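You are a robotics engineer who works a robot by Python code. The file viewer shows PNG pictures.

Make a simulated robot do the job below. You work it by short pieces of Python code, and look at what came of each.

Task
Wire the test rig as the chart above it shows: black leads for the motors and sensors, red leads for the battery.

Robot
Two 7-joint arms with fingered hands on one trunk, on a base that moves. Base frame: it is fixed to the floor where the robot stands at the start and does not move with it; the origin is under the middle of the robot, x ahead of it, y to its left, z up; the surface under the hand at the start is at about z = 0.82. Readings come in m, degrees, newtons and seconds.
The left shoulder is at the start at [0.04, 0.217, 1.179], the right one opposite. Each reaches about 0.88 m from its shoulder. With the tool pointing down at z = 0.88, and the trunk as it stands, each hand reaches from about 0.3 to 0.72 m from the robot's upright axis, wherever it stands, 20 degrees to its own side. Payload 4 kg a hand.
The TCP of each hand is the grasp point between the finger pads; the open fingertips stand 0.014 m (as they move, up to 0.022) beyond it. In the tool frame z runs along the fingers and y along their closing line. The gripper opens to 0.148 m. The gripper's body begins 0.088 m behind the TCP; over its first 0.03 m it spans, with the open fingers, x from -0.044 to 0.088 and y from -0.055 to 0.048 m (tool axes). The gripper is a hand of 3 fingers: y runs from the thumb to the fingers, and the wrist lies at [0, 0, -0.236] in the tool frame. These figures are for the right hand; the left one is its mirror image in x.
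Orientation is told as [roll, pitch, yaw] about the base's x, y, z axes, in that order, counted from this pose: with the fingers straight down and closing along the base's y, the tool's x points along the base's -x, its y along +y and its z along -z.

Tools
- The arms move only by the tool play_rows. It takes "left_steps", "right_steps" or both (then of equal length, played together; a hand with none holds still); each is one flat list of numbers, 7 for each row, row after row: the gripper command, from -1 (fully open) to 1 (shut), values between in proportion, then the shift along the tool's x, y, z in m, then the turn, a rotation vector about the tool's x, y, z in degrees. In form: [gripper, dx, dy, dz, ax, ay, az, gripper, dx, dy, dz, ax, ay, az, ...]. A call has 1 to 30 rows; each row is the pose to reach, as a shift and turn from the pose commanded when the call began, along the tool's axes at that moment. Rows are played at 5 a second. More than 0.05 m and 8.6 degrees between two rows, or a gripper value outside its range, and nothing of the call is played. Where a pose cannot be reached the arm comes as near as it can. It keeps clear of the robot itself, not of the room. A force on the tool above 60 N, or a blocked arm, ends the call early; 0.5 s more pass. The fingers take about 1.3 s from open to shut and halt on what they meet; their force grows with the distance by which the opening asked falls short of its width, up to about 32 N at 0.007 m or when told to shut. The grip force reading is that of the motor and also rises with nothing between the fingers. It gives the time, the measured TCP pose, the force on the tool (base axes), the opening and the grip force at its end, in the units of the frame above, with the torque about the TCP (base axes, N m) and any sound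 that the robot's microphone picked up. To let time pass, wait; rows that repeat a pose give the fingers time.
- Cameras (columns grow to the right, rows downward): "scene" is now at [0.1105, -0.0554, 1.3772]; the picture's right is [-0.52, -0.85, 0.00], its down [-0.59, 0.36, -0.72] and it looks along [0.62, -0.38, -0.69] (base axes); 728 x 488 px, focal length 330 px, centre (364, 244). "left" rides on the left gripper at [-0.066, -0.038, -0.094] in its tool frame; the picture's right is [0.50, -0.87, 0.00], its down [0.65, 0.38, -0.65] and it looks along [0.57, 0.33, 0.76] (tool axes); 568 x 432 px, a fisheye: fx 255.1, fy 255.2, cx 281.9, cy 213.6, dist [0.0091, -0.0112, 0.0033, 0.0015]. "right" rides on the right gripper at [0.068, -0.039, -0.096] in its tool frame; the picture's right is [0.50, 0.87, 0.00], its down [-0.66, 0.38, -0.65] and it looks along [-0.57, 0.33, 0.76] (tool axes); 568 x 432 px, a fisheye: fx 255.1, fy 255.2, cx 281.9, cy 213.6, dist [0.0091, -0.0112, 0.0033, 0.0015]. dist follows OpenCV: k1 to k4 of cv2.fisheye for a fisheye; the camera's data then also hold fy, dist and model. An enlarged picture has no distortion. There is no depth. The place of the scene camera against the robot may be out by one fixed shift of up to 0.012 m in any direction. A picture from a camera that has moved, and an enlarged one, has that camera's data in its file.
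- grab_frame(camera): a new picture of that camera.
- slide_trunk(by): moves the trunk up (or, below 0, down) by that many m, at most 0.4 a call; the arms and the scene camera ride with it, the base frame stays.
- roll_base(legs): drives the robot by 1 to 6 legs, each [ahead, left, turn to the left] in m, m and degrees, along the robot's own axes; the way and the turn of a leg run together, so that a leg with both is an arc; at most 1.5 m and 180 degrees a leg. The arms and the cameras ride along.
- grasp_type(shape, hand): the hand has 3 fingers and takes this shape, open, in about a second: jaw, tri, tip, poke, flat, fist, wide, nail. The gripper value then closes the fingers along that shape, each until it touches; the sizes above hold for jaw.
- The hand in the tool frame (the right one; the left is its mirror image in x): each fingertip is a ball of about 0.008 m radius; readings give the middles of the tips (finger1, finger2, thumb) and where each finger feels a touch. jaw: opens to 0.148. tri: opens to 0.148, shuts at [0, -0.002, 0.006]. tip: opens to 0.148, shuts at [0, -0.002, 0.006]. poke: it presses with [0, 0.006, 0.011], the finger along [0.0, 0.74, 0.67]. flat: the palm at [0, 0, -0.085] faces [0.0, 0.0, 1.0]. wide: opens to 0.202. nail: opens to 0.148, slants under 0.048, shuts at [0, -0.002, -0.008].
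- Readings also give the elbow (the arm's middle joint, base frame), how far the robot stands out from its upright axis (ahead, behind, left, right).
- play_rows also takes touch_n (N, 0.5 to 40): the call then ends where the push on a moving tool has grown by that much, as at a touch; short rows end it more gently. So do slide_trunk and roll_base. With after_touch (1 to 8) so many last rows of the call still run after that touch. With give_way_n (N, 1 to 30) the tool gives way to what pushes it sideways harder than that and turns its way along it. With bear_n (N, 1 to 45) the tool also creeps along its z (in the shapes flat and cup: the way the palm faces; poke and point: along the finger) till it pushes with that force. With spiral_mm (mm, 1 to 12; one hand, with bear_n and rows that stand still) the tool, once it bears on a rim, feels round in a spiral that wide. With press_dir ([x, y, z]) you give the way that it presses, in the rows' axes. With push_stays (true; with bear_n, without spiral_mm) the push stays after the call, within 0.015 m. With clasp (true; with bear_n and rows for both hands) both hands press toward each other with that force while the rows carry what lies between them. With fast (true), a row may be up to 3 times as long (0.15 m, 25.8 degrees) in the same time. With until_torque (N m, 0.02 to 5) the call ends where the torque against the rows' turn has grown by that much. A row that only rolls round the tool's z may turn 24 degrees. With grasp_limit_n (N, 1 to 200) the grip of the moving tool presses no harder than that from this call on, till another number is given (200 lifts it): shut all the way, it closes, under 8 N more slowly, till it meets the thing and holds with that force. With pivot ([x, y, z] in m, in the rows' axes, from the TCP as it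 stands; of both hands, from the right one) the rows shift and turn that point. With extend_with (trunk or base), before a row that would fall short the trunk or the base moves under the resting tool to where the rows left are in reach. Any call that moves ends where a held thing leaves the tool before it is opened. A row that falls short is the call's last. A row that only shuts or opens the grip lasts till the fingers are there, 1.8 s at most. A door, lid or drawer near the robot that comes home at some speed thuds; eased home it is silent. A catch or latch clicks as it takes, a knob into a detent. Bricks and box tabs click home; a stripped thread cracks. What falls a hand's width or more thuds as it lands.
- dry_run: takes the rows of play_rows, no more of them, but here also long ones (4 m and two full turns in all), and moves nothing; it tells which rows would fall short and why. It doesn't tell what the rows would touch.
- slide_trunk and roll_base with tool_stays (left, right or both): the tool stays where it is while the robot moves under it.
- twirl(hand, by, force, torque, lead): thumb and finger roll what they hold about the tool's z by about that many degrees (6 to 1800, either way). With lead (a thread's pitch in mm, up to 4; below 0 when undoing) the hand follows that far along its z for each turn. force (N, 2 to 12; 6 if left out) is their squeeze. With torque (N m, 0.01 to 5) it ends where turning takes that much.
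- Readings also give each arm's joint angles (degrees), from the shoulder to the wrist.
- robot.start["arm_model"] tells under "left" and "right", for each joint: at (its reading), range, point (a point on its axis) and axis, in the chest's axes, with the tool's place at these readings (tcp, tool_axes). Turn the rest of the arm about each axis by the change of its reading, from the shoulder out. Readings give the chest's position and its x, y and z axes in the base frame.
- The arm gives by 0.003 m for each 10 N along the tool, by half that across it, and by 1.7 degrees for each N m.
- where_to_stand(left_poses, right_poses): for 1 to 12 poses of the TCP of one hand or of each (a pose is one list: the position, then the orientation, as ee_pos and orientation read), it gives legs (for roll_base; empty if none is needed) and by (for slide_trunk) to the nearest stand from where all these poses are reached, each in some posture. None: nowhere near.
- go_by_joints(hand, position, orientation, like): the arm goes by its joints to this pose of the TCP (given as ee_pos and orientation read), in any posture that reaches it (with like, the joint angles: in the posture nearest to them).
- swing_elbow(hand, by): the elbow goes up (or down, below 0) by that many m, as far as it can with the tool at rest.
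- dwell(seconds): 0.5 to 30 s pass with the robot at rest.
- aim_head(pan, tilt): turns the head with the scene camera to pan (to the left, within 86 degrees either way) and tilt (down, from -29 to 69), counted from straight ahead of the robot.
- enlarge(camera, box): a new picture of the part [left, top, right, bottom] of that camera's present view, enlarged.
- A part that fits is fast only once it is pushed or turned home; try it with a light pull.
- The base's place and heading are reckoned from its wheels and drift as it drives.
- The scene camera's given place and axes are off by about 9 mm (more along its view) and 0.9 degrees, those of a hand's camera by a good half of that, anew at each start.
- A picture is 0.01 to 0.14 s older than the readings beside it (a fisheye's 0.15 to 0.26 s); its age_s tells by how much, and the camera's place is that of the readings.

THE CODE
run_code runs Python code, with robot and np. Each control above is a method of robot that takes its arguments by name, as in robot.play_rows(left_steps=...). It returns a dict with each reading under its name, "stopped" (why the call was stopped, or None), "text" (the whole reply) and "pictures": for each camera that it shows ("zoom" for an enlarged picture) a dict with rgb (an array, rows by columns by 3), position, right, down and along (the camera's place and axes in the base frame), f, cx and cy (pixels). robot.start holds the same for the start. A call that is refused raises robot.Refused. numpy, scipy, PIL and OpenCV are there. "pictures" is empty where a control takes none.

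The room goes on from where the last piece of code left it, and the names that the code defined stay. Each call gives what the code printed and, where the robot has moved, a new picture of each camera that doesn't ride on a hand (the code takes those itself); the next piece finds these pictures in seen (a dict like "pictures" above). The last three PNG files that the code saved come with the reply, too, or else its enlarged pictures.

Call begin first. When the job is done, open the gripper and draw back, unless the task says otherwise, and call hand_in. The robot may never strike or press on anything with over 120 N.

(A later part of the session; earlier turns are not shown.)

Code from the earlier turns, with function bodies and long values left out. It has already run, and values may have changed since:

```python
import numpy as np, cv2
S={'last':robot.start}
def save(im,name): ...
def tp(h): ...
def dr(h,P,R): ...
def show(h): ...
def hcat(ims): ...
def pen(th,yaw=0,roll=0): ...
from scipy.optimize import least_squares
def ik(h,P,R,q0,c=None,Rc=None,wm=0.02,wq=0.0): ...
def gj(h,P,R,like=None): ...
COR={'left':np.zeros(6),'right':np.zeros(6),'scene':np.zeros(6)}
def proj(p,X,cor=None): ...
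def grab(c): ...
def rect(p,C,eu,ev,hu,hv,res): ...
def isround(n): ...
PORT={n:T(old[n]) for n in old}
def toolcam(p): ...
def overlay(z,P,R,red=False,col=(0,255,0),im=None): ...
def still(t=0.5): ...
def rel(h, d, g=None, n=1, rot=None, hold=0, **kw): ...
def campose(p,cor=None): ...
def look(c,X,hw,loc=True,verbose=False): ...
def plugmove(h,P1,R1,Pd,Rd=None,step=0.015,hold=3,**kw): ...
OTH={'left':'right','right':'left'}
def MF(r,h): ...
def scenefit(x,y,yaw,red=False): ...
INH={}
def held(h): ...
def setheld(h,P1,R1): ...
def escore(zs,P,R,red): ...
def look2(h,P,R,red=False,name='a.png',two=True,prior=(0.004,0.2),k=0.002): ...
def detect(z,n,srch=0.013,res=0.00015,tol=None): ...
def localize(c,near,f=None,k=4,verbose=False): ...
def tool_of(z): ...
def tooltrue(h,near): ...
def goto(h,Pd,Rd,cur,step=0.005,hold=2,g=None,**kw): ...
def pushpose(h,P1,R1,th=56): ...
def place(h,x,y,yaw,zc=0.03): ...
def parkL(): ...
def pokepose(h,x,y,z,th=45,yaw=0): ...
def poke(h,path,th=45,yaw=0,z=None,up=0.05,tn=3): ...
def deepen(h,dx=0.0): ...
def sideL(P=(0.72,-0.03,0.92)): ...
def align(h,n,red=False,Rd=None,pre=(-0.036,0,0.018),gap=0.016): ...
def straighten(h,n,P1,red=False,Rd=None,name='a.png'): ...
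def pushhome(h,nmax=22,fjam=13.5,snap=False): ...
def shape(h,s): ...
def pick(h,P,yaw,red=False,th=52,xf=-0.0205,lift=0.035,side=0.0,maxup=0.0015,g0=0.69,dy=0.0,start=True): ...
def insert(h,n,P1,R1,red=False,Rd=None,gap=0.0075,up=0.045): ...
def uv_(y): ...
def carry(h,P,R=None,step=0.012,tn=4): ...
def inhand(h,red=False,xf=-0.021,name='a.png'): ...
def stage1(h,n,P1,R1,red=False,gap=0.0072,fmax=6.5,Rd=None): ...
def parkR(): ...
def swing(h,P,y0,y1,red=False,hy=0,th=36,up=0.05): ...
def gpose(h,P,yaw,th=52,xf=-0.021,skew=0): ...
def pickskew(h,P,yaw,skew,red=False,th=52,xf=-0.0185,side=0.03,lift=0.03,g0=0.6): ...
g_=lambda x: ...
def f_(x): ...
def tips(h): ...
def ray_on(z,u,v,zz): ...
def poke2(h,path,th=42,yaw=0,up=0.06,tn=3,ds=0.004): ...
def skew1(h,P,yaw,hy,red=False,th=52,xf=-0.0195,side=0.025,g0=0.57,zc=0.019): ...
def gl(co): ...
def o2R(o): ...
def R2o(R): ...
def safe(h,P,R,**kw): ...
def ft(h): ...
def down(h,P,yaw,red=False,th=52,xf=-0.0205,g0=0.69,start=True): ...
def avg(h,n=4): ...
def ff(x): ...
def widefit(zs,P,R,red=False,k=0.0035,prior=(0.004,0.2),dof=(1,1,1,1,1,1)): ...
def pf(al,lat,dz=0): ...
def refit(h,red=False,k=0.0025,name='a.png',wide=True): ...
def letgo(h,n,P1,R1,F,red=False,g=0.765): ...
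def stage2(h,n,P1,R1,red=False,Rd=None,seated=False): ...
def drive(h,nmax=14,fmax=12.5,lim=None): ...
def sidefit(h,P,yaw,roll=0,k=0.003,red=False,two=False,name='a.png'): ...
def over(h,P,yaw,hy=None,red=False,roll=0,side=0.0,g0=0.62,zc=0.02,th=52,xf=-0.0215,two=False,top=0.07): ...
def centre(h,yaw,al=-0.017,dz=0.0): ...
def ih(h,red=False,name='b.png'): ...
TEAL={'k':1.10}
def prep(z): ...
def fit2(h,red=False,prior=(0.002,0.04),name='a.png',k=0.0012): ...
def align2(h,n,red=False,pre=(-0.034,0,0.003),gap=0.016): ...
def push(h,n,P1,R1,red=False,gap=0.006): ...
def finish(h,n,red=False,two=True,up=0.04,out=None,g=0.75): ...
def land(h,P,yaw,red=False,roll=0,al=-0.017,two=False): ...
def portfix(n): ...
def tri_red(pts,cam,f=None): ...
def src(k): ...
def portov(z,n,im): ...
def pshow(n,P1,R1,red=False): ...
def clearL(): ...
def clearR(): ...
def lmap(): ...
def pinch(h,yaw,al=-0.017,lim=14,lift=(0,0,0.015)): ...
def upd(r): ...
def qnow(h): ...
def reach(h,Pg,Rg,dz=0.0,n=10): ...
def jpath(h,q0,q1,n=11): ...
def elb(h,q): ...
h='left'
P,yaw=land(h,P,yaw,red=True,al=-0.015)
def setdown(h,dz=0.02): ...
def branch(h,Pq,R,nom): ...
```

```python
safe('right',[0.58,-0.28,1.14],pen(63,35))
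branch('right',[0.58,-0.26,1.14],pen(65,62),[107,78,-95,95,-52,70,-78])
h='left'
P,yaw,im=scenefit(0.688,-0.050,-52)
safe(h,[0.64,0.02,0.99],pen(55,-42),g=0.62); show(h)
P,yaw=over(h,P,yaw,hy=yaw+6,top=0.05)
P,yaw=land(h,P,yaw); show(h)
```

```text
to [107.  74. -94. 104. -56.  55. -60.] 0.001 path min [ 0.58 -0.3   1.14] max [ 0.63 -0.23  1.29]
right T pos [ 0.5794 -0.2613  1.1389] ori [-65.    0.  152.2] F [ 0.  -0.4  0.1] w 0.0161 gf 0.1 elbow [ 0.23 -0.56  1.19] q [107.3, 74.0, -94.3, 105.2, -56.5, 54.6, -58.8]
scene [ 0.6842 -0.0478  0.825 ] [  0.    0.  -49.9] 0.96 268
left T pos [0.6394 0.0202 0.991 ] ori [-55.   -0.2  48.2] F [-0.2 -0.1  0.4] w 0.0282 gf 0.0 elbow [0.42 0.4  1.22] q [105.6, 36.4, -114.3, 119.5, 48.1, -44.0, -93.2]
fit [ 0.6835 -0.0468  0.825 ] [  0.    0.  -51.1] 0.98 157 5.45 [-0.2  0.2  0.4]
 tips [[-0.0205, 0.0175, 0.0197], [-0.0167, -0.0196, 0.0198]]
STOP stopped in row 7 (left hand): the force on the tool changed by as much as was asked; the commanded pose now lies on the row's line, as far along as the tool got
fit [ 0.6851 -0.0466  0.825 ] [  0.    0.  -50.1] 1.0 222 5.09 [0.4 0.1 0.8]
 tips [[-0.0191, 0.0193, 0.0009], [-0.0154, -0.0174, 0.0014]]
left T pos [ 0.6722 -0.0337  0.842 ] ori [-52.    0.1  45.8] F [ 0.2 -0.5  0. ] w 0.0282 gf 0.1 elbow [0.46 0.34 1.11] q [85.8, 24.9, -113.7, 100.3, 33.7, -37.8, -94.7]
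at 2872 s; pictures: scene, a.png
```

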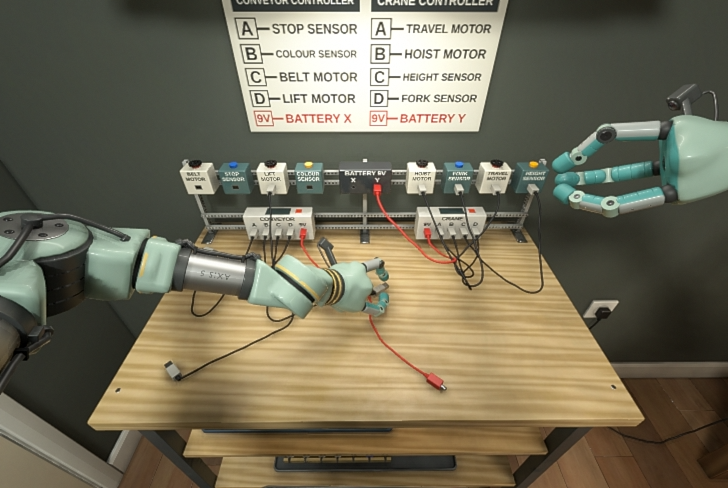

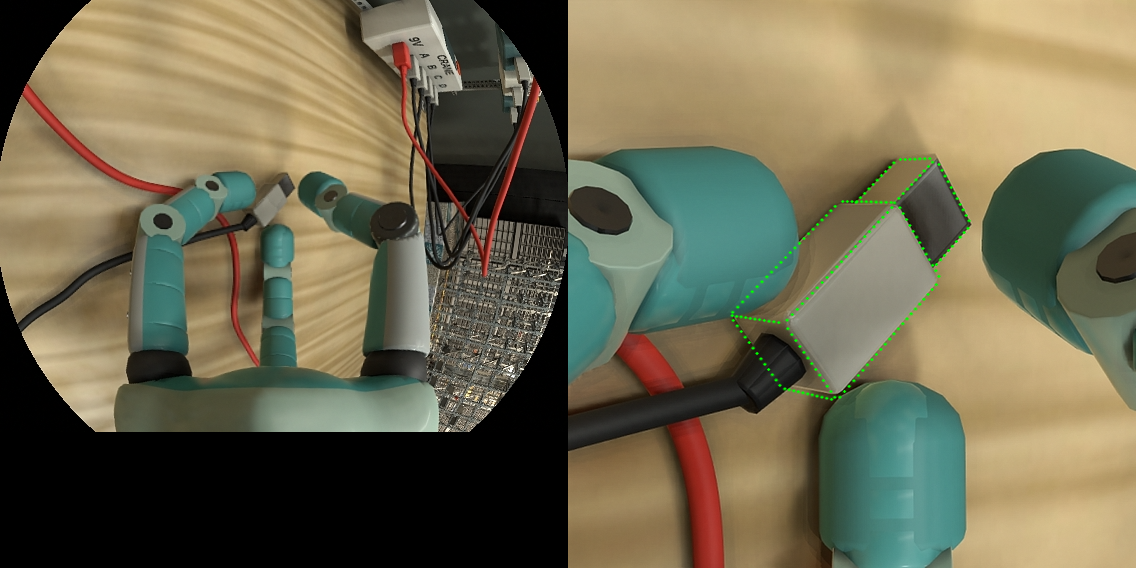

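```python
pinch(h,yaw); ih(h)
n='colour'; TEAL['k']=1.5
carry(h,[0.69,0.005,0.90],pen(54,-35),step=0.01,tn=3)
carry(h,[0.72,0.05,0.985],pen(54,-15),step=0.01,tn=3)
carry(h,[0.745,0.107,0.997],pen(54,0),step=0.01,tn=3); print(ft(h))
safe('right',[0.68,-0.12,1.10],pen(65,65),g=0.6,step=0.035)
safe('right',[0.712,-0.075,1.04],pen(65,65),step=0.02,touch_n=3); still()
P1,R1=refit(h,k=0.002)
P1,R1=align2(h,n); pshow(n,P1,R1)
```

```text
STOP stopped in row 4 (left hand): the force on the tool changed by as much as was asked; the commanded pose now lies on the row's line, as far along as the tool got
w 0.0197 f 0.0 r=[0.0184 0.0186 0.0186] z=[0.0063 0.0061 0.0057] F=[ 0.5 -1.2  2. ] touch=None
w 0.0167 f 8.8 r=[0.0128 0.0123 0.0079] z=[0.0038 0.0042 0.0026] F=[ 0.1 -0.1  0.2] touch=[[-0.0084, 0.0046, 0.0033], [0.0065, 0.0026, 0.0047], [0.0004, -0.002, 0.0048]]
w 0.0173 f 14.1 r=[0.0128 0.0113 0.008 ] z=[0.0032 0.0029 0.0006] F=[0.2 0.2 0. ] touch=[[-0.0083, 0.0039, 0.0039], [0.0059, 0.0027, 0.0031], [-0.0002, -0.0024, 0.0043]]
w 0.0172 f 13.6 r=[0.0128 0.0113 0.008 ] z=[0.0032 0.0029 0.0006] F=[-0.2  0.   0.1] touch=[[-0.0085, 0.0046, 0.0038], [0.0056, 0.0032, 0.0038], [-0.0001, -0.0023, 0.0033]]
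w 0.0172 f 14.1 r=[0.0128 0.0113 0.008 ] z=[0.0032 0.0029 0.0006] F=[-0.2 -0.1 -0.6] touch=[[-0.0077, 0.004, 0.0044], [0.0071, 0.0032, 0.0038], [0.0001, -0.002, 0.0041]]
0.97 109 5.23 inhand [ 0.0173  0.0006 -0.0082] [-0.8  6.7  1. ]
carry [0.69  0.005 0.9  ] [-0.1  0.6  0.3] 0.0166
carry [0.72  0.05  0.985] [-0.1 -0.7  0.1] 0.0162
carry [0.745 0.107 0.997] [-0.1  0.6  0.2] 0.0162
w 0.0162 f 13.9 r=[0.0131 0.0115 0.0062] z=[0.0023 0.0037 0.0028] F=[-0.1  0.6  0.2] touch=[[-0.0088, 0.0054, 0.0051], [0.0062, 0.0044, 0.0035], [-0.0003, -0.0011, 0.0039]]
plug [0.7645 0.107  0.9851] [-0.8 10.5 -2.4] 0.83 265 5.01
inhand [ 0.0194 -0.0011 -0.0114] [-0.8  8.7 -2.3]
carry [0.77  0.107 0.995] [ 0.5 -0.   0. ] 0.0158
plug [0.7905 0.1063 0.9866] [-0.6  1.  -0.1] 0.92 260 [5.0, 5.1] inhand [ 0.0189 -0.0007 -0.0113] [-1.2  9.7 -2.3]
plug [0.8078 0.1073 0.9829] [ 0.2  0.4 -0.4] 0.85 265 [4.7, 4.8] inhand [ 0.0187 -0.0008 -0.0115] [-1.   9.9 -2.7]
off [-0.017   0.0002 -0.0011] [ 0.2 -0.1 -0.4]
plug [0.8085 0.1079 0.9845] [-0.6 -0.2  0. ] 0.83 266 [4.6, 4.6] inhand [ 0.0191 -0.0012 -0.012 ] [-1.8  9.7 -2.6]
off [-0.0163  0.0008  0.0005] nose [-0.0043  0.0008  0.0005] w 0.0158 f 13.5 r=[0.0131 0.012  0.0075] z=[0.0023 0.0037 0.0026] F=[ 0.  -0.1 -0.4] touch=[[-0.0077, 0.0055, 0.0046], [0.006, 0.0037, 0.0043], [0.0001, -0.0007, 0.006]]
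left 0.81 [ 0.      0.0005 -0.0001]; right 0.89 [ 0.     -0.0002 -0.    ];
at 2906 s; pictures: scene, b.png, a.png
```

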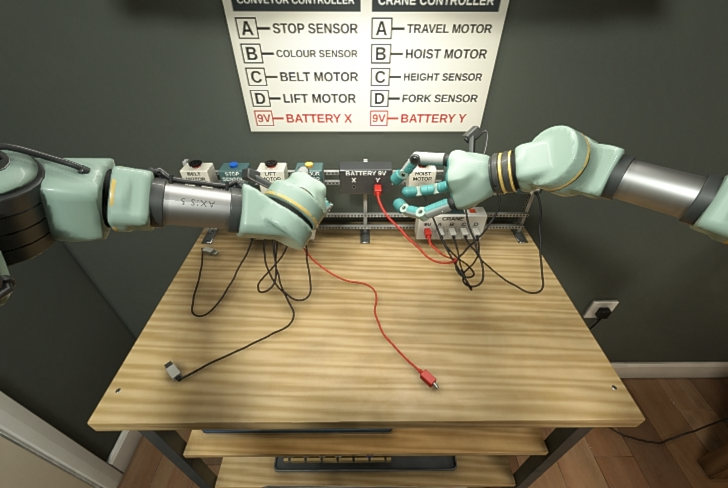

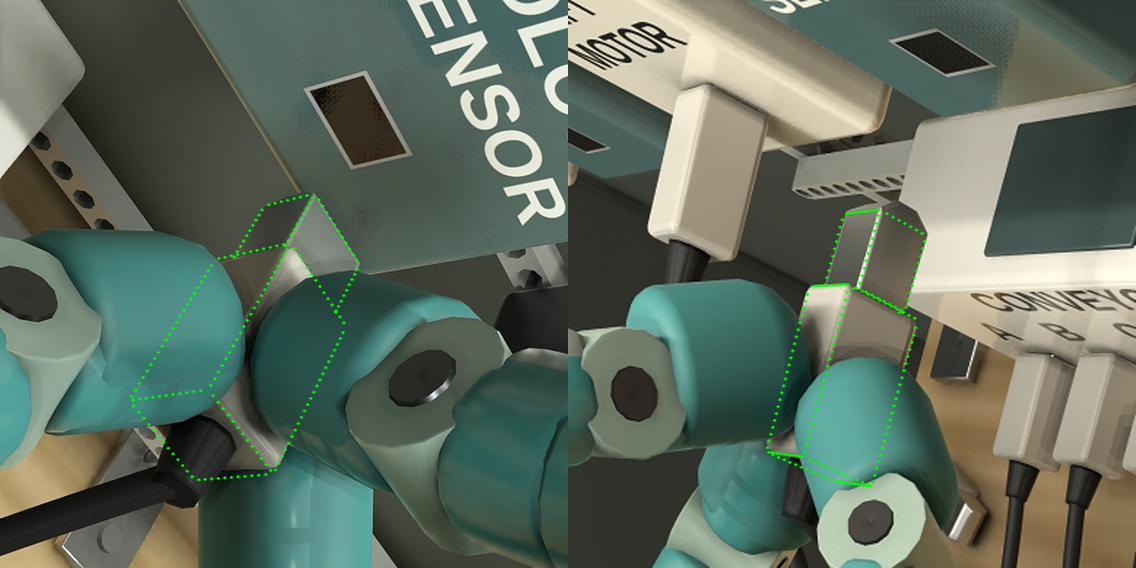

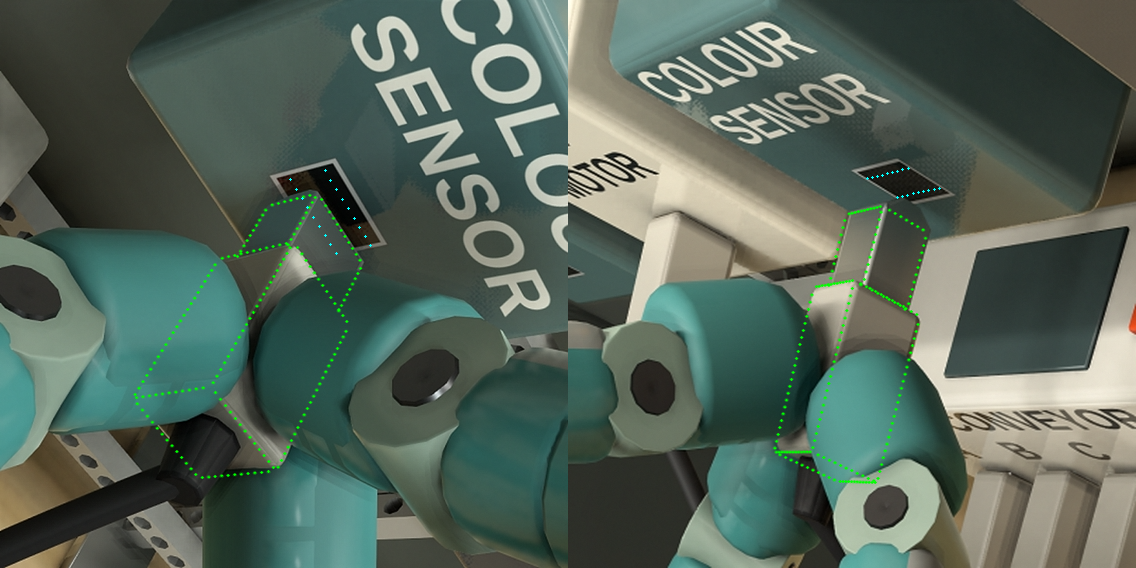

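```python
snap,P1,R1=push(h,n,P1,R1)
if snap: finish(h,n)
```

```text
[(-0.2, 0.4, -0.2), (0.1, -0.2, -0.1), (-0.1, 0.2, -0.3), (0.1, 0.1, 0.1), (-0.1, 0.1, -0.2), (-0.5, -0.1, 0.1), (-1.6, -0.1, 0.0), (-2.0, -0.2, 0.1), (-3.1, 0.4, -0.0), (-2.5, 0.2, -0.1), (-2.6, 0.3, 0.2), (-3.9, -0.4, 0.3), (-3.8, -0.0, 0.4)] 0.0172
plug [0.8187 0.1072 0.9839] [ 0.9 -0.8 -0.6] 0.96 170 4.93
in [-0.0061  0.0001 -0.0001]
[heard snap ]
[(-5.9, 0.0, -0.7), (-6.9, -0.0, -0.6), (-8.0, 0.5, -0.4), (-9.3, 0.4, -0.3), (-10.0, 0.3, -0.3), (-7.2, 0.1, -0.9), 'snap', (-7.5, 0.4, 0.1), (-8.0, 0.3, 0.2), (-8.8, 0.4, 0.4), (-12.1, 0.4, 0.2)]
w 0.0160 f 23.9 r=[0.0122 0.0107 0.0056] z=[0.0032 0.0034 0.0006] F=[-12.1   0.4   0.2] touch=[[-0.0069, 0.0068, 0.008], [0.0066, 0.0061, 0.0073], [-0.0006, -0.0008, 0.0047]]
plug [0.8246 0.107  0.9841] [-3.1  4.  -1.4] 0.96 134 4.6
snap True [-0.0002 -0.0001  0.0001]
pull [-11.3, -7.0, -4.4, -3.8, -2.2, 0.8, 2.8]
open [ 0.7 -1.   0.1] None
[-0.3  0.4 -0.3]
plug [0.8253 0.1072 0.9841] [ 1.8 -0.5 -2.4] 0.91 242 5.02
colour gap [0.0005 0.0001 0.0001]
at 2942 s; pictures: scene, a.png, b.png
```

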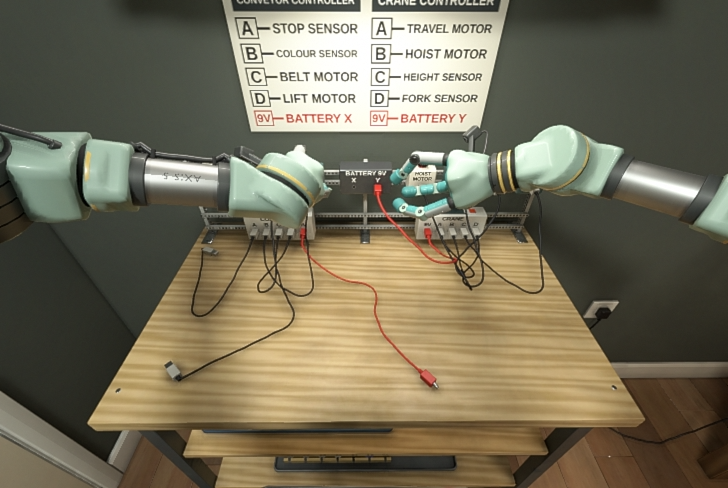

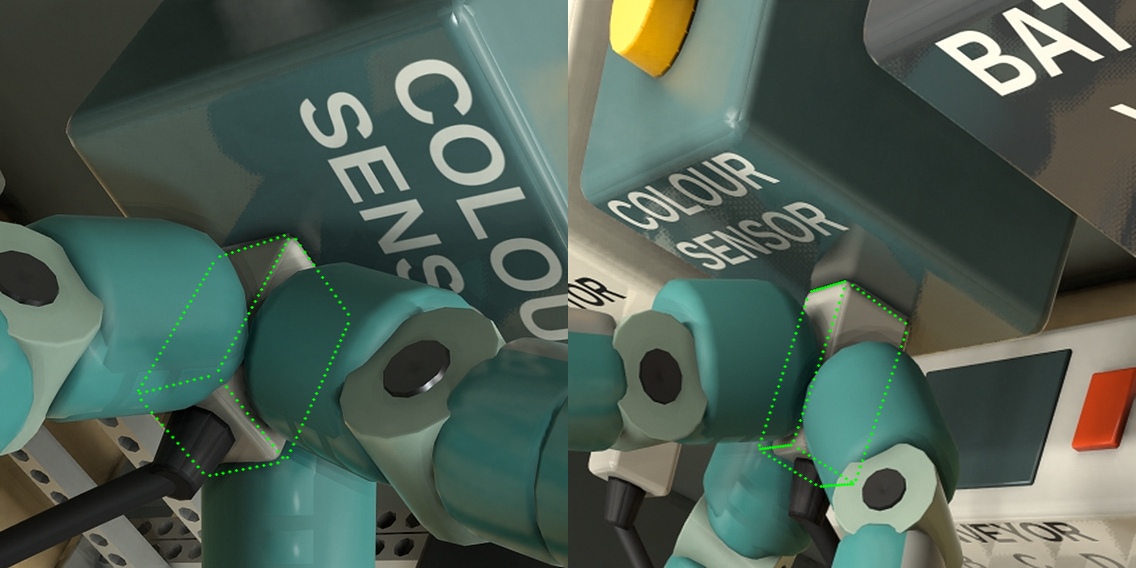

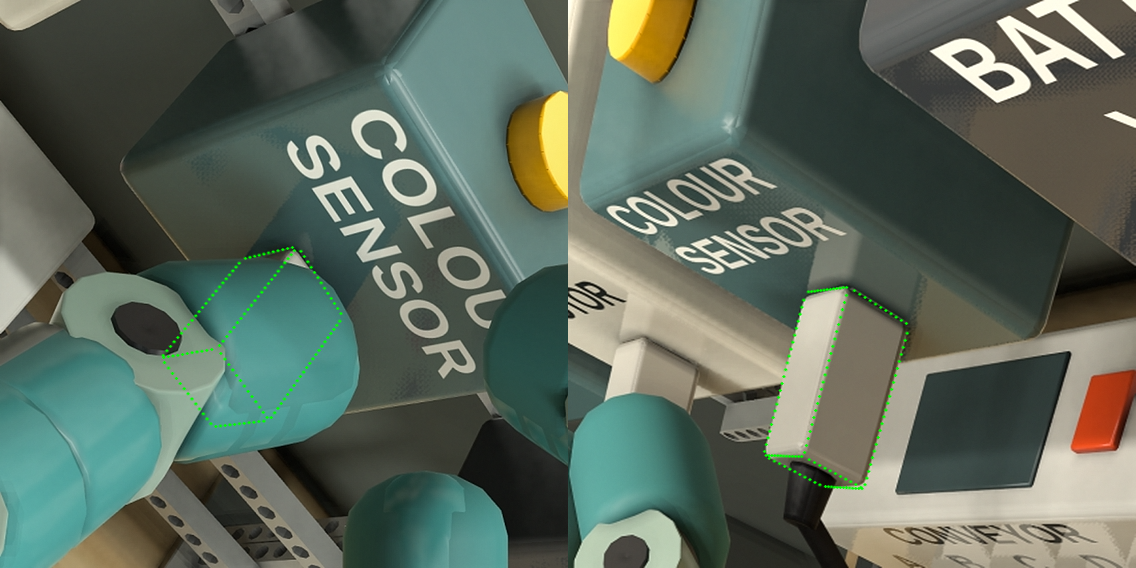

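```python
TEAL['k']=1.10
safe('right',[0.66,-0.26,1.11],pen(65,62),step=0.03)
h='left'
rel(h,[-0.05,0.0,0.03],n=4,touch_n=3)
safe(h,[0.58,0.16,1.10],pen(62,-35)); show(h)
P,yaw,im=scenefit(0.475,-0.118,-142,red=True); save(im,'b.png')
branch(h,[0.55,0.12,1.09],pen(60,-70),[89,65,-85,120,-85,45,-35])
safe(h,[0.50,-0.05,0.97],pen(52,-115),g=0.62,step=0.03); show(h)
```

```text
left T pos [0.5799 0.1589 1.0971] ori [-62.4   0.1  55.1] F [-0.1 -0.5  1.1] w 0.019 gf 0.0 elbow [0.29 0.53 1.22] q [117.8, 64.8, -109.2, 137.2, 62.9, -48.4, -104.9]
scene [ 0.4751 -0.118   0.825 ] [   0.     0.  -138.8] 0.88 223
to [ 92.  63. -81. 120. -80.  48. -31.] 0.0 path min [0.52 0.07 1.09] max [0.59 0.16 1.22]
left T pos [0.551  0.1213 1.0908] ori [-60.    0.   20.1] F [ 0.1 -0.1  0.1] w 0.019 gf 0.1 elbow [0.29 0.53 1.21] q [111.7, 63.8, -104.9, 120.4, -66.3, 37.1, -36.1]
left T pos [ 0.4998 -0.0518  0.9701] ori [-52.1  -0.1 -25.1] F [-0.8 -0.3  0. ] w 0.0287 gf 0.1 elbow [0.45 0.37 1.15] q [91.6, 30.0, -98.3, 98.9, -59.4, 59.2, -81.4]
at 2955 s; pictures: scene, b.png
```

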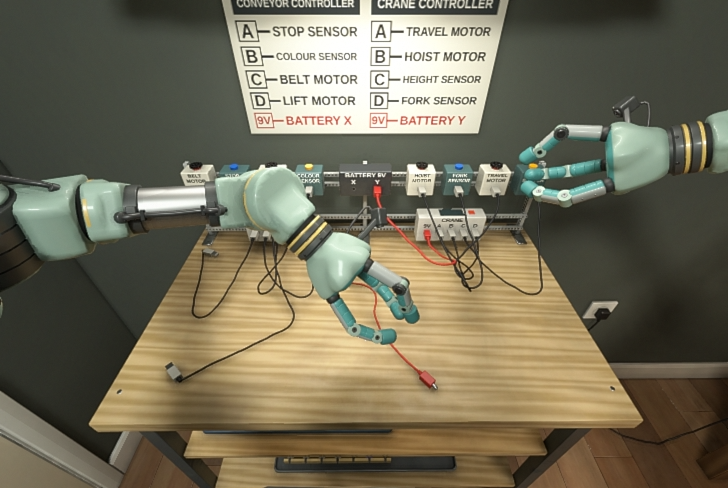

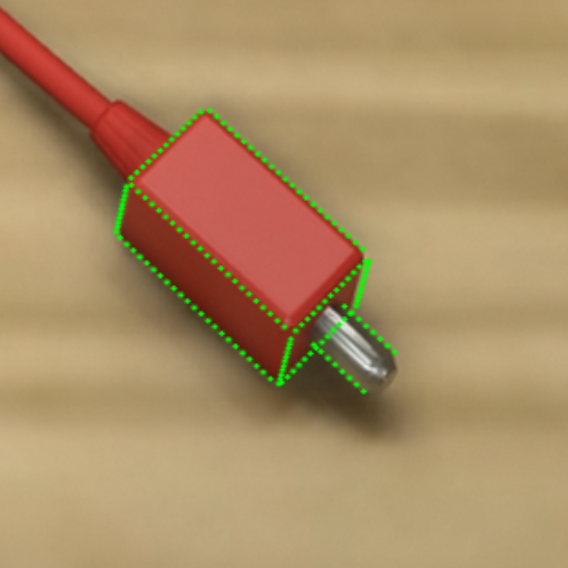

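```python
P,yaw=over(h,P,yaw,hy=yaw+5,red=True)
P,yaw=land(h,P,yaw,red=True); pinch(h,yaw); ih(h,True); show(h)
```

```text
fit [ 0.4755 -0.1156  0.825 ] [   0.     0.  -139.1] 0.9 120 5.45 [-0.2 -0.3  0.2]
 tips [[-0.0203, 0.0226, 0.0191], [-0.0173, -0.0163, 0.0193]]
STOP stopped in row 7 (left hand): the force on the tool changed by as much as was asked; the commanded pose now lies on the row's line, as far along as the tool got
fit [ 0.475  -0.1158  0.825 ] [   0.     0.  -139.1] 0.94 173 5.15 [-0.  -0.1  0.8]
 tips [[-0.0195, 0.0203, 0.0008], [-0.0164, -0.0187, 0.0009]]
STOP stopped in row 5 (left hand): the force on the tool changed by as much as was asked; the commanded pose now lies on the row's line, as far along as the tool got
w 0.0208 f 0.0 r=[0.0181 0.0177 0.0182] z=[0.0068 0.0057 0.0061] F=[0.  0.2 0.2] touch=[[-0.0194, 0.0159, 0.0117], None, None]
w 0.0173 f 7.3 r=[0.0134 0.0134 0.0084] z=[0.0042 0.0037 0.0024] F=[0.1 0.1 0.2] touch=[[-0.0068, 0.0039, 0.0039], [0.0069, 0.0039, 0.0033], [0.0004, -0.0019, 0.0068]]
w 0.0168 f 14.6 r=[0.0123 0.0116 0.007 ] z=[0.0026 0.0044 0.0014] F=[ 0.1  0.1 -0.1] touch=[[-0.0075, 0.0032, 0.003], [0.0072, 0.0027, 0.0043], [-0.0006, -0.0021, 0.005]]
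w 0.0168 f 14.1 r=[0.0128 0.0125 0.007 ] z=[0.0036 0.0041 0.0014] F=[-0.1 -0.2  0.2] touch=[[-0.007, 0.0039, 0.0031], [0.0069, 0.0039, 0.0042], [-0.0001, -0.0021, 0.0048]]
w 0.0160 f 14.1 r=[0.0128 0.0125 0.0069] z=[0.0036 0.0041 0.0023] F=[-0.3  0.2 -0. ] touch=[[-0.008, 0.0042, 0.0031], [0.0074, 0.0037, 0.0041], [0.0006, -0.0023, 0.0068]]
0.94 53 4.92 inhand [ 0.0187 -0.0038 -0.0107] [ 1.9  0.7 -2.1]
left T pos [ 0.4875 -0.1048  0.8589] ori [-52.1   0.  -43.9] F [-0.2  0.2 -0.1] w 0.016 gf 14.1 elbow [0.47 0.26 1.09] q [81.7, 12.6, -102.5, 75.4, -60.4, 75.0, -111.1]
at 2975 s; pictures: scene, a.png, b.png
```

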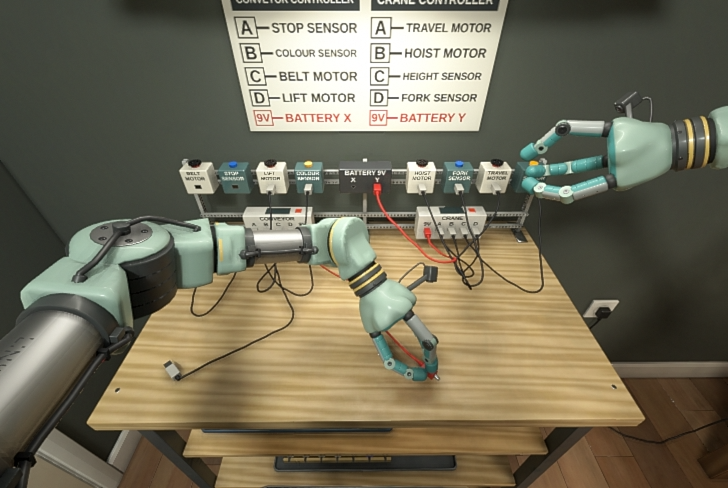

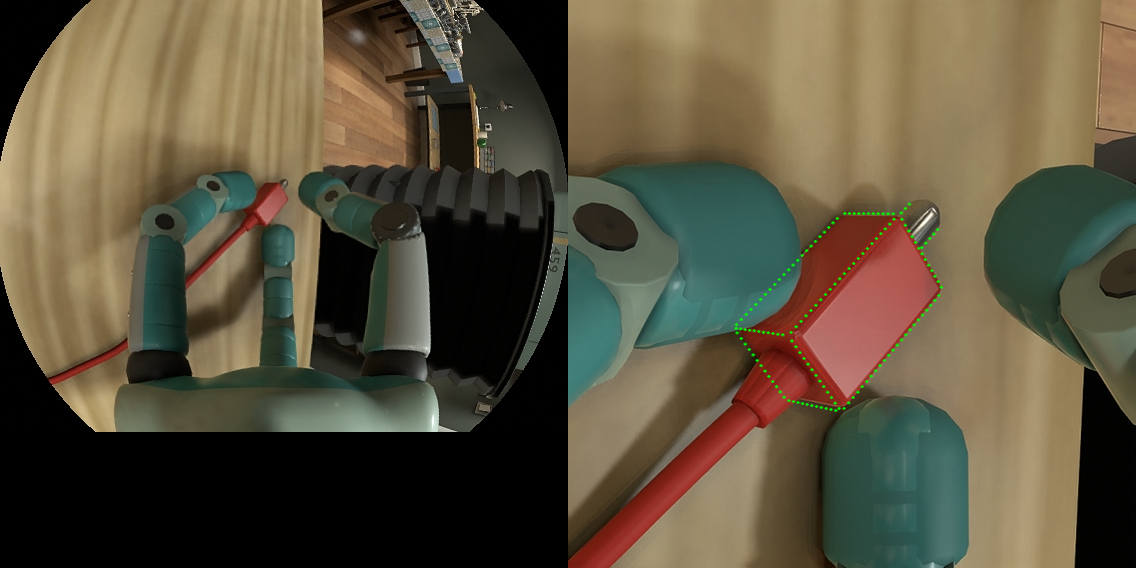

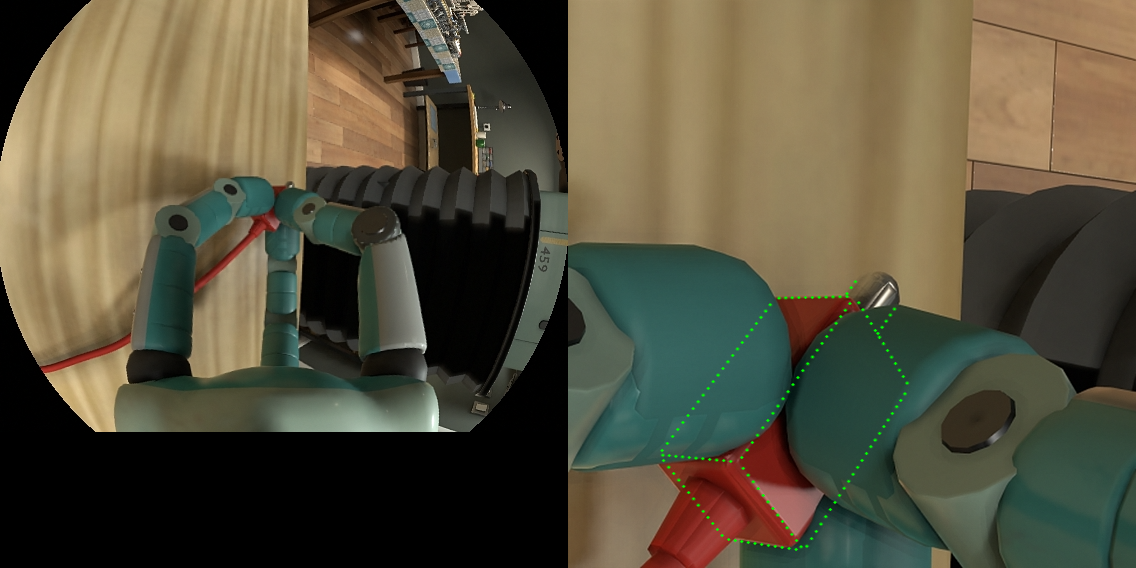

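```python
carry(h,[0.53,-0.065,0.90],pen(55,-112),step=0.01,tn=3)
carry(h,[0.585,-0.035,0.97],pen(62,-82),step=0.01,tn=3)
carry(h,[0.61,-0.025,0.995],pen(68,-68),step=0.01,tn=3); still(); show(h); print(ft(h))
q0=qnow(h); Pq=tp(h)[0]
for th,hy in ((68,-60),(68,-55),(66,-50)):
    for q5 in (-20,20):
        qi=q0.copy(); qi[5]=-15; qi[6]=q0[4]+q0[6]-q5; qi[4]=q5
        q,e,m,el=ik(h,Pq,pen(th,hy),qi,wq=0.05); pth=jpath(h,q0,q)
        print(th,hy,q5,q.round(0),round(e,3),el.round(2),'dev',(pth-pth[0]).min(0).round(3),(pth-pth[0]).max(0).round(3))
print(dr(h,[0.68,0.0,1.0],pen(58,-20))[:200])
```

```text
carry [ 0.53  -0.065  0.9  ] [-1.   0.1 -0.1] 0.0164
carry [ 0.585 -0.035  0.97 ] [ 1.2 -0.9 -0.9] 0.018
carry [ 0.61  -0.025  0.995] [-0.5 -0.3 -0.2] 0.0171
left T pos [ 0.6119 -0.0249  0.9959] ori [-68.1  -0.3  21.7] F [-0.3 -0.9 -0.5] w 0.0162 gf 13.6 elbow [0.42 0.4  1.21] q [107.0, 35.8, -125.0, 112.3, -52.1, -8.2, -28.4]
w 0.0162 f 13.6 r=[0.0119 0.0129 0.008 ] z=[0.0031 0.003  0.0023] F=[-0.4  0.3 -0.2] touch=[[-0.0071, 0.0033, 0.0026], [0.0067, 0.0037, 0.0042], [0.0, -0.0018, 0.0057]]
68 -60 -20 [ 107.   34. -125.  117.  -10.  -21.  -59.] 0.0 [0.43 0.4  1.22] dev [-0.    -0.005 -0.003] [0.004 0.    0.005]
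68 -60 20 [  98.   38. -112.  117.   19.  -21.  -94.] 0.0 [0.42 0.42 1.17] dev [ 0.    -0.007 -0.003] [0.008 0.    0.012]
68 -55 -20 [ 108.   33. -126.  120.   -2.  -31.  -59.] 0.001 [0.43 0.39 1.22] dev [-0.001 -0.01  -0.003] [0.004 0.    0.011]
68 -55 20 [  97.   38. -110.  120.   20.  -31.  -89.] 0.001 [0.42 0.41 1.17] dev [ 0.    -0.012 -0.003] [0.009 0.    0.021]
66 -50 -20 [ 111.   30. -128.  123.    7.  -39.  -58.] 0.001 [0.43 0.37 1.24] dev [-0.002 -0.016 -0.003] [0.004 0.    0.018]
66 -50 20 [  99.   36. -111.  123.   25.  -41.  -83.] 0.001 [0.43 0.4  1.18] dev [-0.    -0.017 -0.003] [0.011 0.    0.03 ]
every row is in reach
left fingertips at the last pose, as now bent (base frame): [[0.642, -0.234, 0.993], [0.626, -0.251, 0.994], [0.638, -0.246, 1.004]]
at 2986 s; pictures: scene
```

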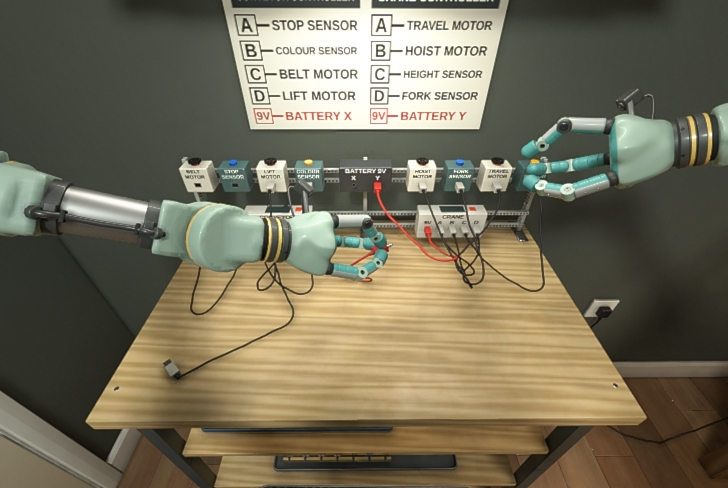

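```python
n='bX'
carry(h,[0.68,0.005,1.0],pen(58,-22),step=0.01,tn=3)
carry(h,[0.745,0.014,1.0],pen(56,0),step=0.01,tn=3); print(ft(h))
safe('right',[0.712,-0.175,1.055],pen(65,63),step=0.02,touch_n=3); still()
P1,R1=refit(h,True,k=0.003)
P1,R1=align2(h,n,True,gap=0.014); pshow(n,P1,R1,True)
```

```text
carry [0.68  0.005 1.   ] [ 0.1  0.1 -0.1] 0.0175
carry [0.745 0.014 1.   ] [ 0.1 -0.1 -0.7] 0.0178
w 0.0178 f 14.7 r=[0.0119 0.0129 0.008 ] z=[0.0031 0.003  0.0023] F=[ 0.1 -0.1 -0.7] touch=[[-0.0065, 0.0039, 0.0031], [0.0066, 0.0045, 0.0032], [0.0005, -0.0018, 0.0063]]
plug [0.7634 0.0122 0.9916] [ 3.8  1.3 -3. ] 0.92 128 5.7
inhand [ 0.0159 -0.0011 -0.0072] [ 3.8  1.  -2.9]
carry [0.775 0.015 0.994] [ 0.1 -0.2  0. ] 0.0172
plug [0.7914 0.0137 0.9869] [-7.6 -1.1  1.5] 0.85 144 [5.2, 4.6] inhand [ 0.0172 -0.0018 -0.0083] [-3.6 -0.  -1.5]
left no ports
right no ports
plug [0.8105 0.0129 0.9842] [-2.4 -1.3  1.4] 0.94 128 [4.9, 4.5] inhand [ 0.0174 -0.0019 -0.0087] [-6.  -1.4  0.1]
off [-0.0143 -0.0012  0.0002] [ 0.2 -0.1 -0.3]
left no ports
right no ports
plug [0.8114 0.0156 0.982 ] [-1.3  0.8  0.3] 0.81 151 [4.0, 4.1] inhand [ 0.0182 -0.0018 -0.0085] [-7.2 -0.5 -0. ]
off [-0.0134  0.0015 -0.002 ] nose [-0.0014  0.0015 -0.0022] w 0.0163 f 13.9 r=[0.0119 0.0129 0.008 ] z=[0.0031 0.003  0.0023] F=[ 0.   0.2 -0.1] touch=[[-0.0067, 0.004, 0.0025], [0.0062, 0.0035, 0.0043], [-0.0003, -0.0021, 0.0053]]
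left 0.76 [-0.      0.0007 -0.0016]; right 0.38 [-0.     -0.0045  0.0021];
at 3006 s; pictures: scene, b.png, a.png
```

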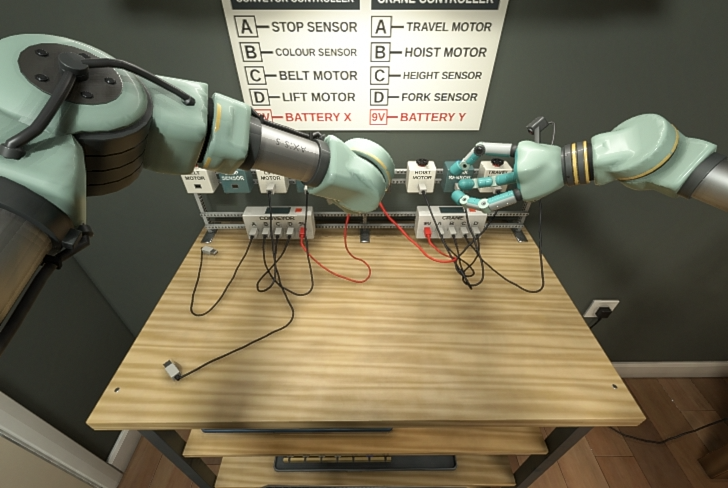

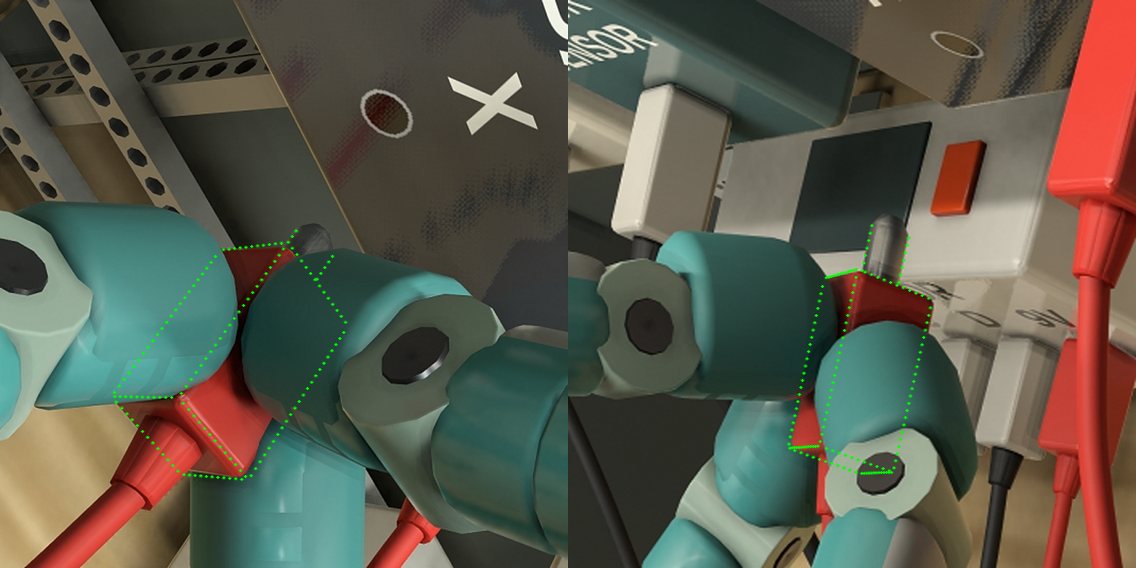

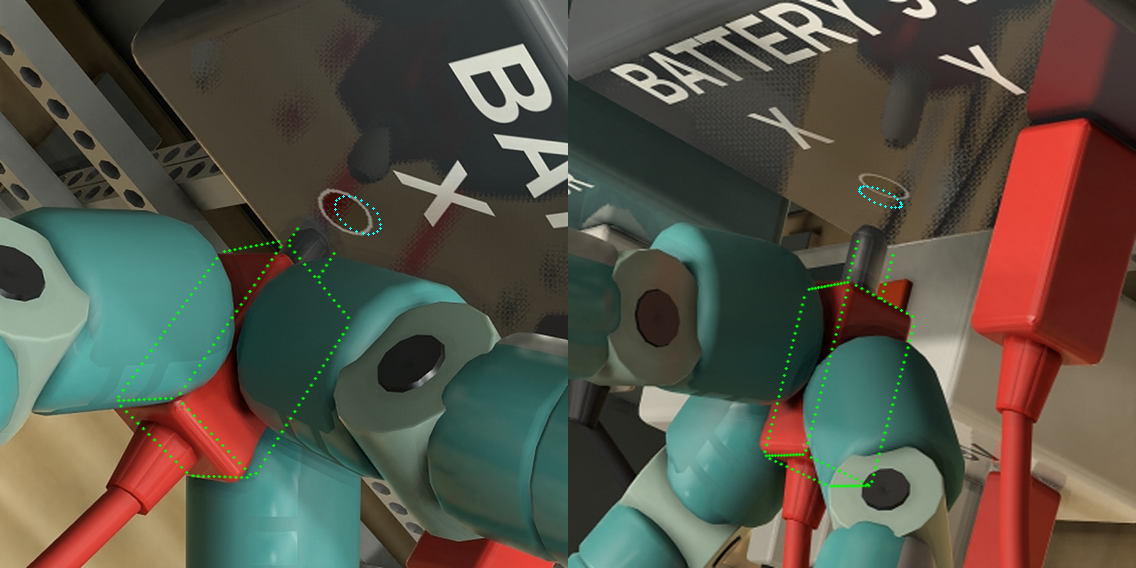

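```python
def ringdet(z,n,tol=0.004,res=0.00015):
    im,X=rect(z,PORT[n],[0,-1,0],[0,0,-1],0.02,0.02,res); g=im.astype(np.float32).min(2)
    k=np.arange(-36,37)*res; U,V=np.meshgrid(k,k); r=np.hypot(U,V)
    ring=(r>0.0033)&(r<0.0039); bg=((r>0.0022)&(r<0.0029))|((r>0.0043)&(r<0.005))
    sc=cv2.filter2D(np.log(g+20),-1,(ring/ring.sum()-bg/bg.sum()).astype(np.float32))
    d=PORT[n]-campose(z)[0]; d/=np.linalg.norm(d); s2=sc.copy(); s2[np.linalg.norm(np.cross(X-PORT[n],d),axis=2)>tol]=-9
    i,j=np.unravel_index(s2.argmax(),sc.shape); return X[i,j],float(sc[i,j])
REF={}
_look0=look
def look(c,X,hw,loc=True,verbose=False):
    z=_look0(c,X,hw,loc and not REF.get('n'),verbose)
    if z is not None and loc and REF.get('n'):
        n_=REF['n']; Pq,s_=ringdet(z,n_) if isround(n_) else detect(z,n_,0.010,tol=0.004)
        if s_>REF.get('min',0.2) and not REF.get('hold'):
            uv=proj(z,Pq); c0=COR[c]
            REF[c]=least_squares(lambda x: np.r_[(proj(z,PORT[n_],c0+x)-uv)/z['f']/0.0002,x/np.array([.0007]*3+[.001]*3)],np.zeros(6),x_scale=0.001).x
        print('<%s ref %.2f>'%(c,s_),end=' '); z['dc']=REF.get(c,np.zeros(6))
    return z
REF['n']='bX'
rel(h,[-0.004,0,0],hold=3)
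P1,R1=fit2(h,True,prior=(0.003,0.08),k=0.0015); print((P1-PORT[n]).round(4))
save(hcat([portov(z,n,overlay(z,P1,R1,True)) for z in S['zs']]),'a.png')
```

```text
<left ref 0.74> <right ref 0.48> plug [0.8122 0.0155 0.9827] [-1.3  0.5 -1.4] 0.94 143 [4.0, 3.9] inhand [ 0.0215 -0.0015 -0.0077] [-7.2 -1.1 -1.7]
[-0.0126  0.0014 -0.0013]
at 3007 s; pictures: scene, a.png
```

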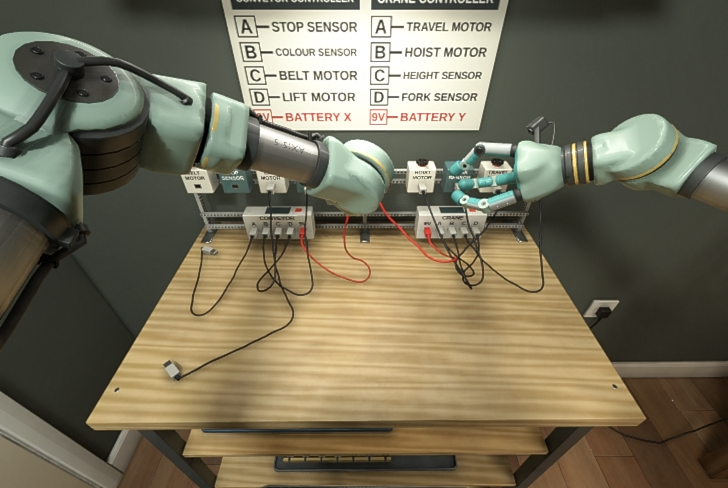

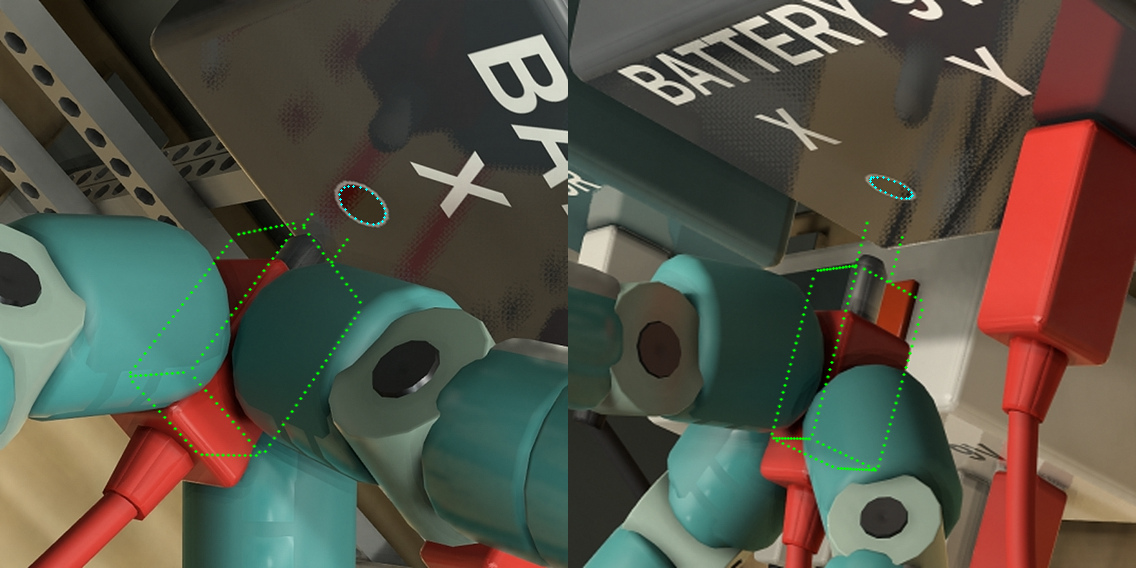

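```python
still()
INH[h]=(pen(56).T@np.array([0.0165,-0.0015,-0.0078]),INH[h][1])
P1,R1=refit(h,True,k=0.002); print((P1-PORT[n]).round(4))
save(hcat([portov(z,n,overlay(z,P1,R1,True)) for z in S['zs']]),'a.png'); print(ft(h))
```

```text
<left ref 0.73> <right ref 0.49> plug [0.8066 0.016  0.983 ] [ 0.9 -0.6 -2.6] 0.95 131 4.99
inhand [ 0.0159 -0.0009 -0.0076] [-5.  -2.3 -2.7]
[-0.0182  0.0019 -0.001 ]
w 0.0170 f 14.5 r=[0.0119 0.0129 0.0078] z=[0.0031 0.003  0.0023] F=[-0.3  0.2 -0.2] touch=[[-0.0066, 0.0043, 0.0033], [0.0069, 0.0044, 0.0041], [-0.001, -0.0021, 0.0058]]
at 3008 s; pictures: scene, a.png
```

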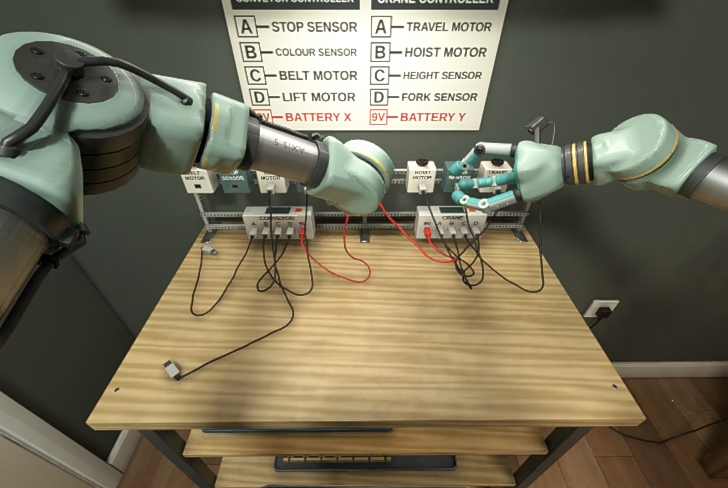

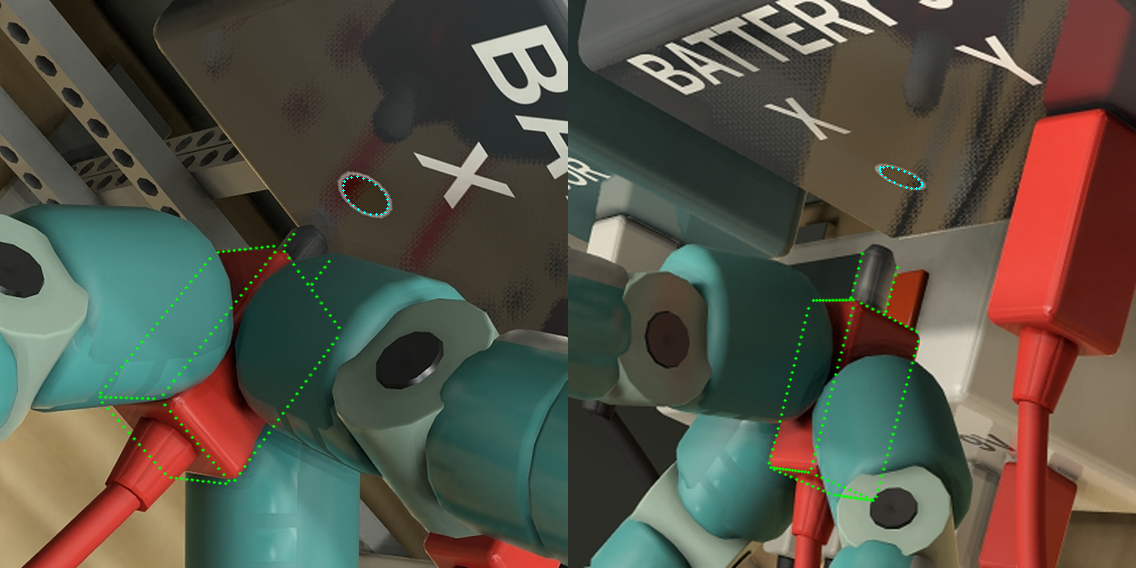

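```python
r=plugmove(h,P1,R1,PORT[n]-[0.0145,0,0],np.eye(3),step=0.004,touch_n=3); print(r['stopped']); still(0.6)
P1,R1=refit(h,True,k=0.002); print((P1-PORT[n]).round(4),(P1+R1[:,0]*0.012-PORT[n]).round(4),ft(h))
save(hcat([portov(z,n,overlay(z,P1,R1,True)) for z in S['zs']]),'a.png')
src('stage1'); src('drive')
```

```text
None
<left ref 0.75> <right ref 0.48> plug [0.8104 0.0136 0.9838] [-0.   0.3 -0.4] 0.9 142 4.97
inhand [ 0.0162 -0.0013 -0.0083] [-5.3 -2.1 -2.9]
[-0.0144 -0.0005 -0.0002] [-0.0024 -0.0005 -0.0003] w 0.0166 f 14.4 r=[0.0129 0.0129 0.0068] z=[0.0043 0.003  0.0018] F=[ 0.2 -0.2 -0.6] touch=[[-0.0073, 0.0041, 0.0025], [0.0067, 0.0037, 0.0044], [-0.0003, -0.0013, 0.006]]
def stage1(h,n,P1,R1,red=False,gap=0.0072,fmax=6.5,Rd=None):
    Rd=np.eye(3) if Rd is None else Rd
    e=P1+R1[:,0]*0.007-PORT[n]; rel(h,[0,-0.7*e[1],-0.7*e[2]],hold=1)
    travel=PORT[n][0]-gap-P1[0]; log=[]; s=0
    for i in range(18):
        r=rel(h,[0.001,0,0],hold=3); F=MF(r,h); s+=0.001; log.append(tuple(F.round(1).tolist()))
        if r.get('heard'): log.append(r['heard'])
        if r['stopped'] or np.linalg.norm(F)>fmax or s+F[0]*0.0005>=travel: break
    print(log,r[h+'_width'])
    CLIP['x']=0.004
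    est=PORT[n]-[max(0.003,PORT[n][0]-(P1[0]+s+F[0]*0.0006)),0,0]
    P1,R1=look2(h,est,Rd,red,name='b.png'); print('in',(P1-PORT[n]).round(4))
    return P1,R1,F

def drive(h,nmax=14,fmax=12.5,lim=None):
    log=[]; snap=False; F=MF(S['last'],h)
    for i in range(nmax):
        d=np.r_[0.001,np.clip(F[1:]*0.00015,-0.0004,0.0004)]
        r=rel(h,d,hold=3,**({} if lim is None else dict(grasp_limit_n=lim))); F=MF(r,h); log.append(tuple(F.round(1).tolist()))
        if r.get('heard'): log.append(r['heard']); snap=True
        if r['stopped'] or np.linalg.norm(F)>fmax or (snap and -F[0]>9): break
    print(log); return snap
at 3010 s; pictures: scene, a.png
```

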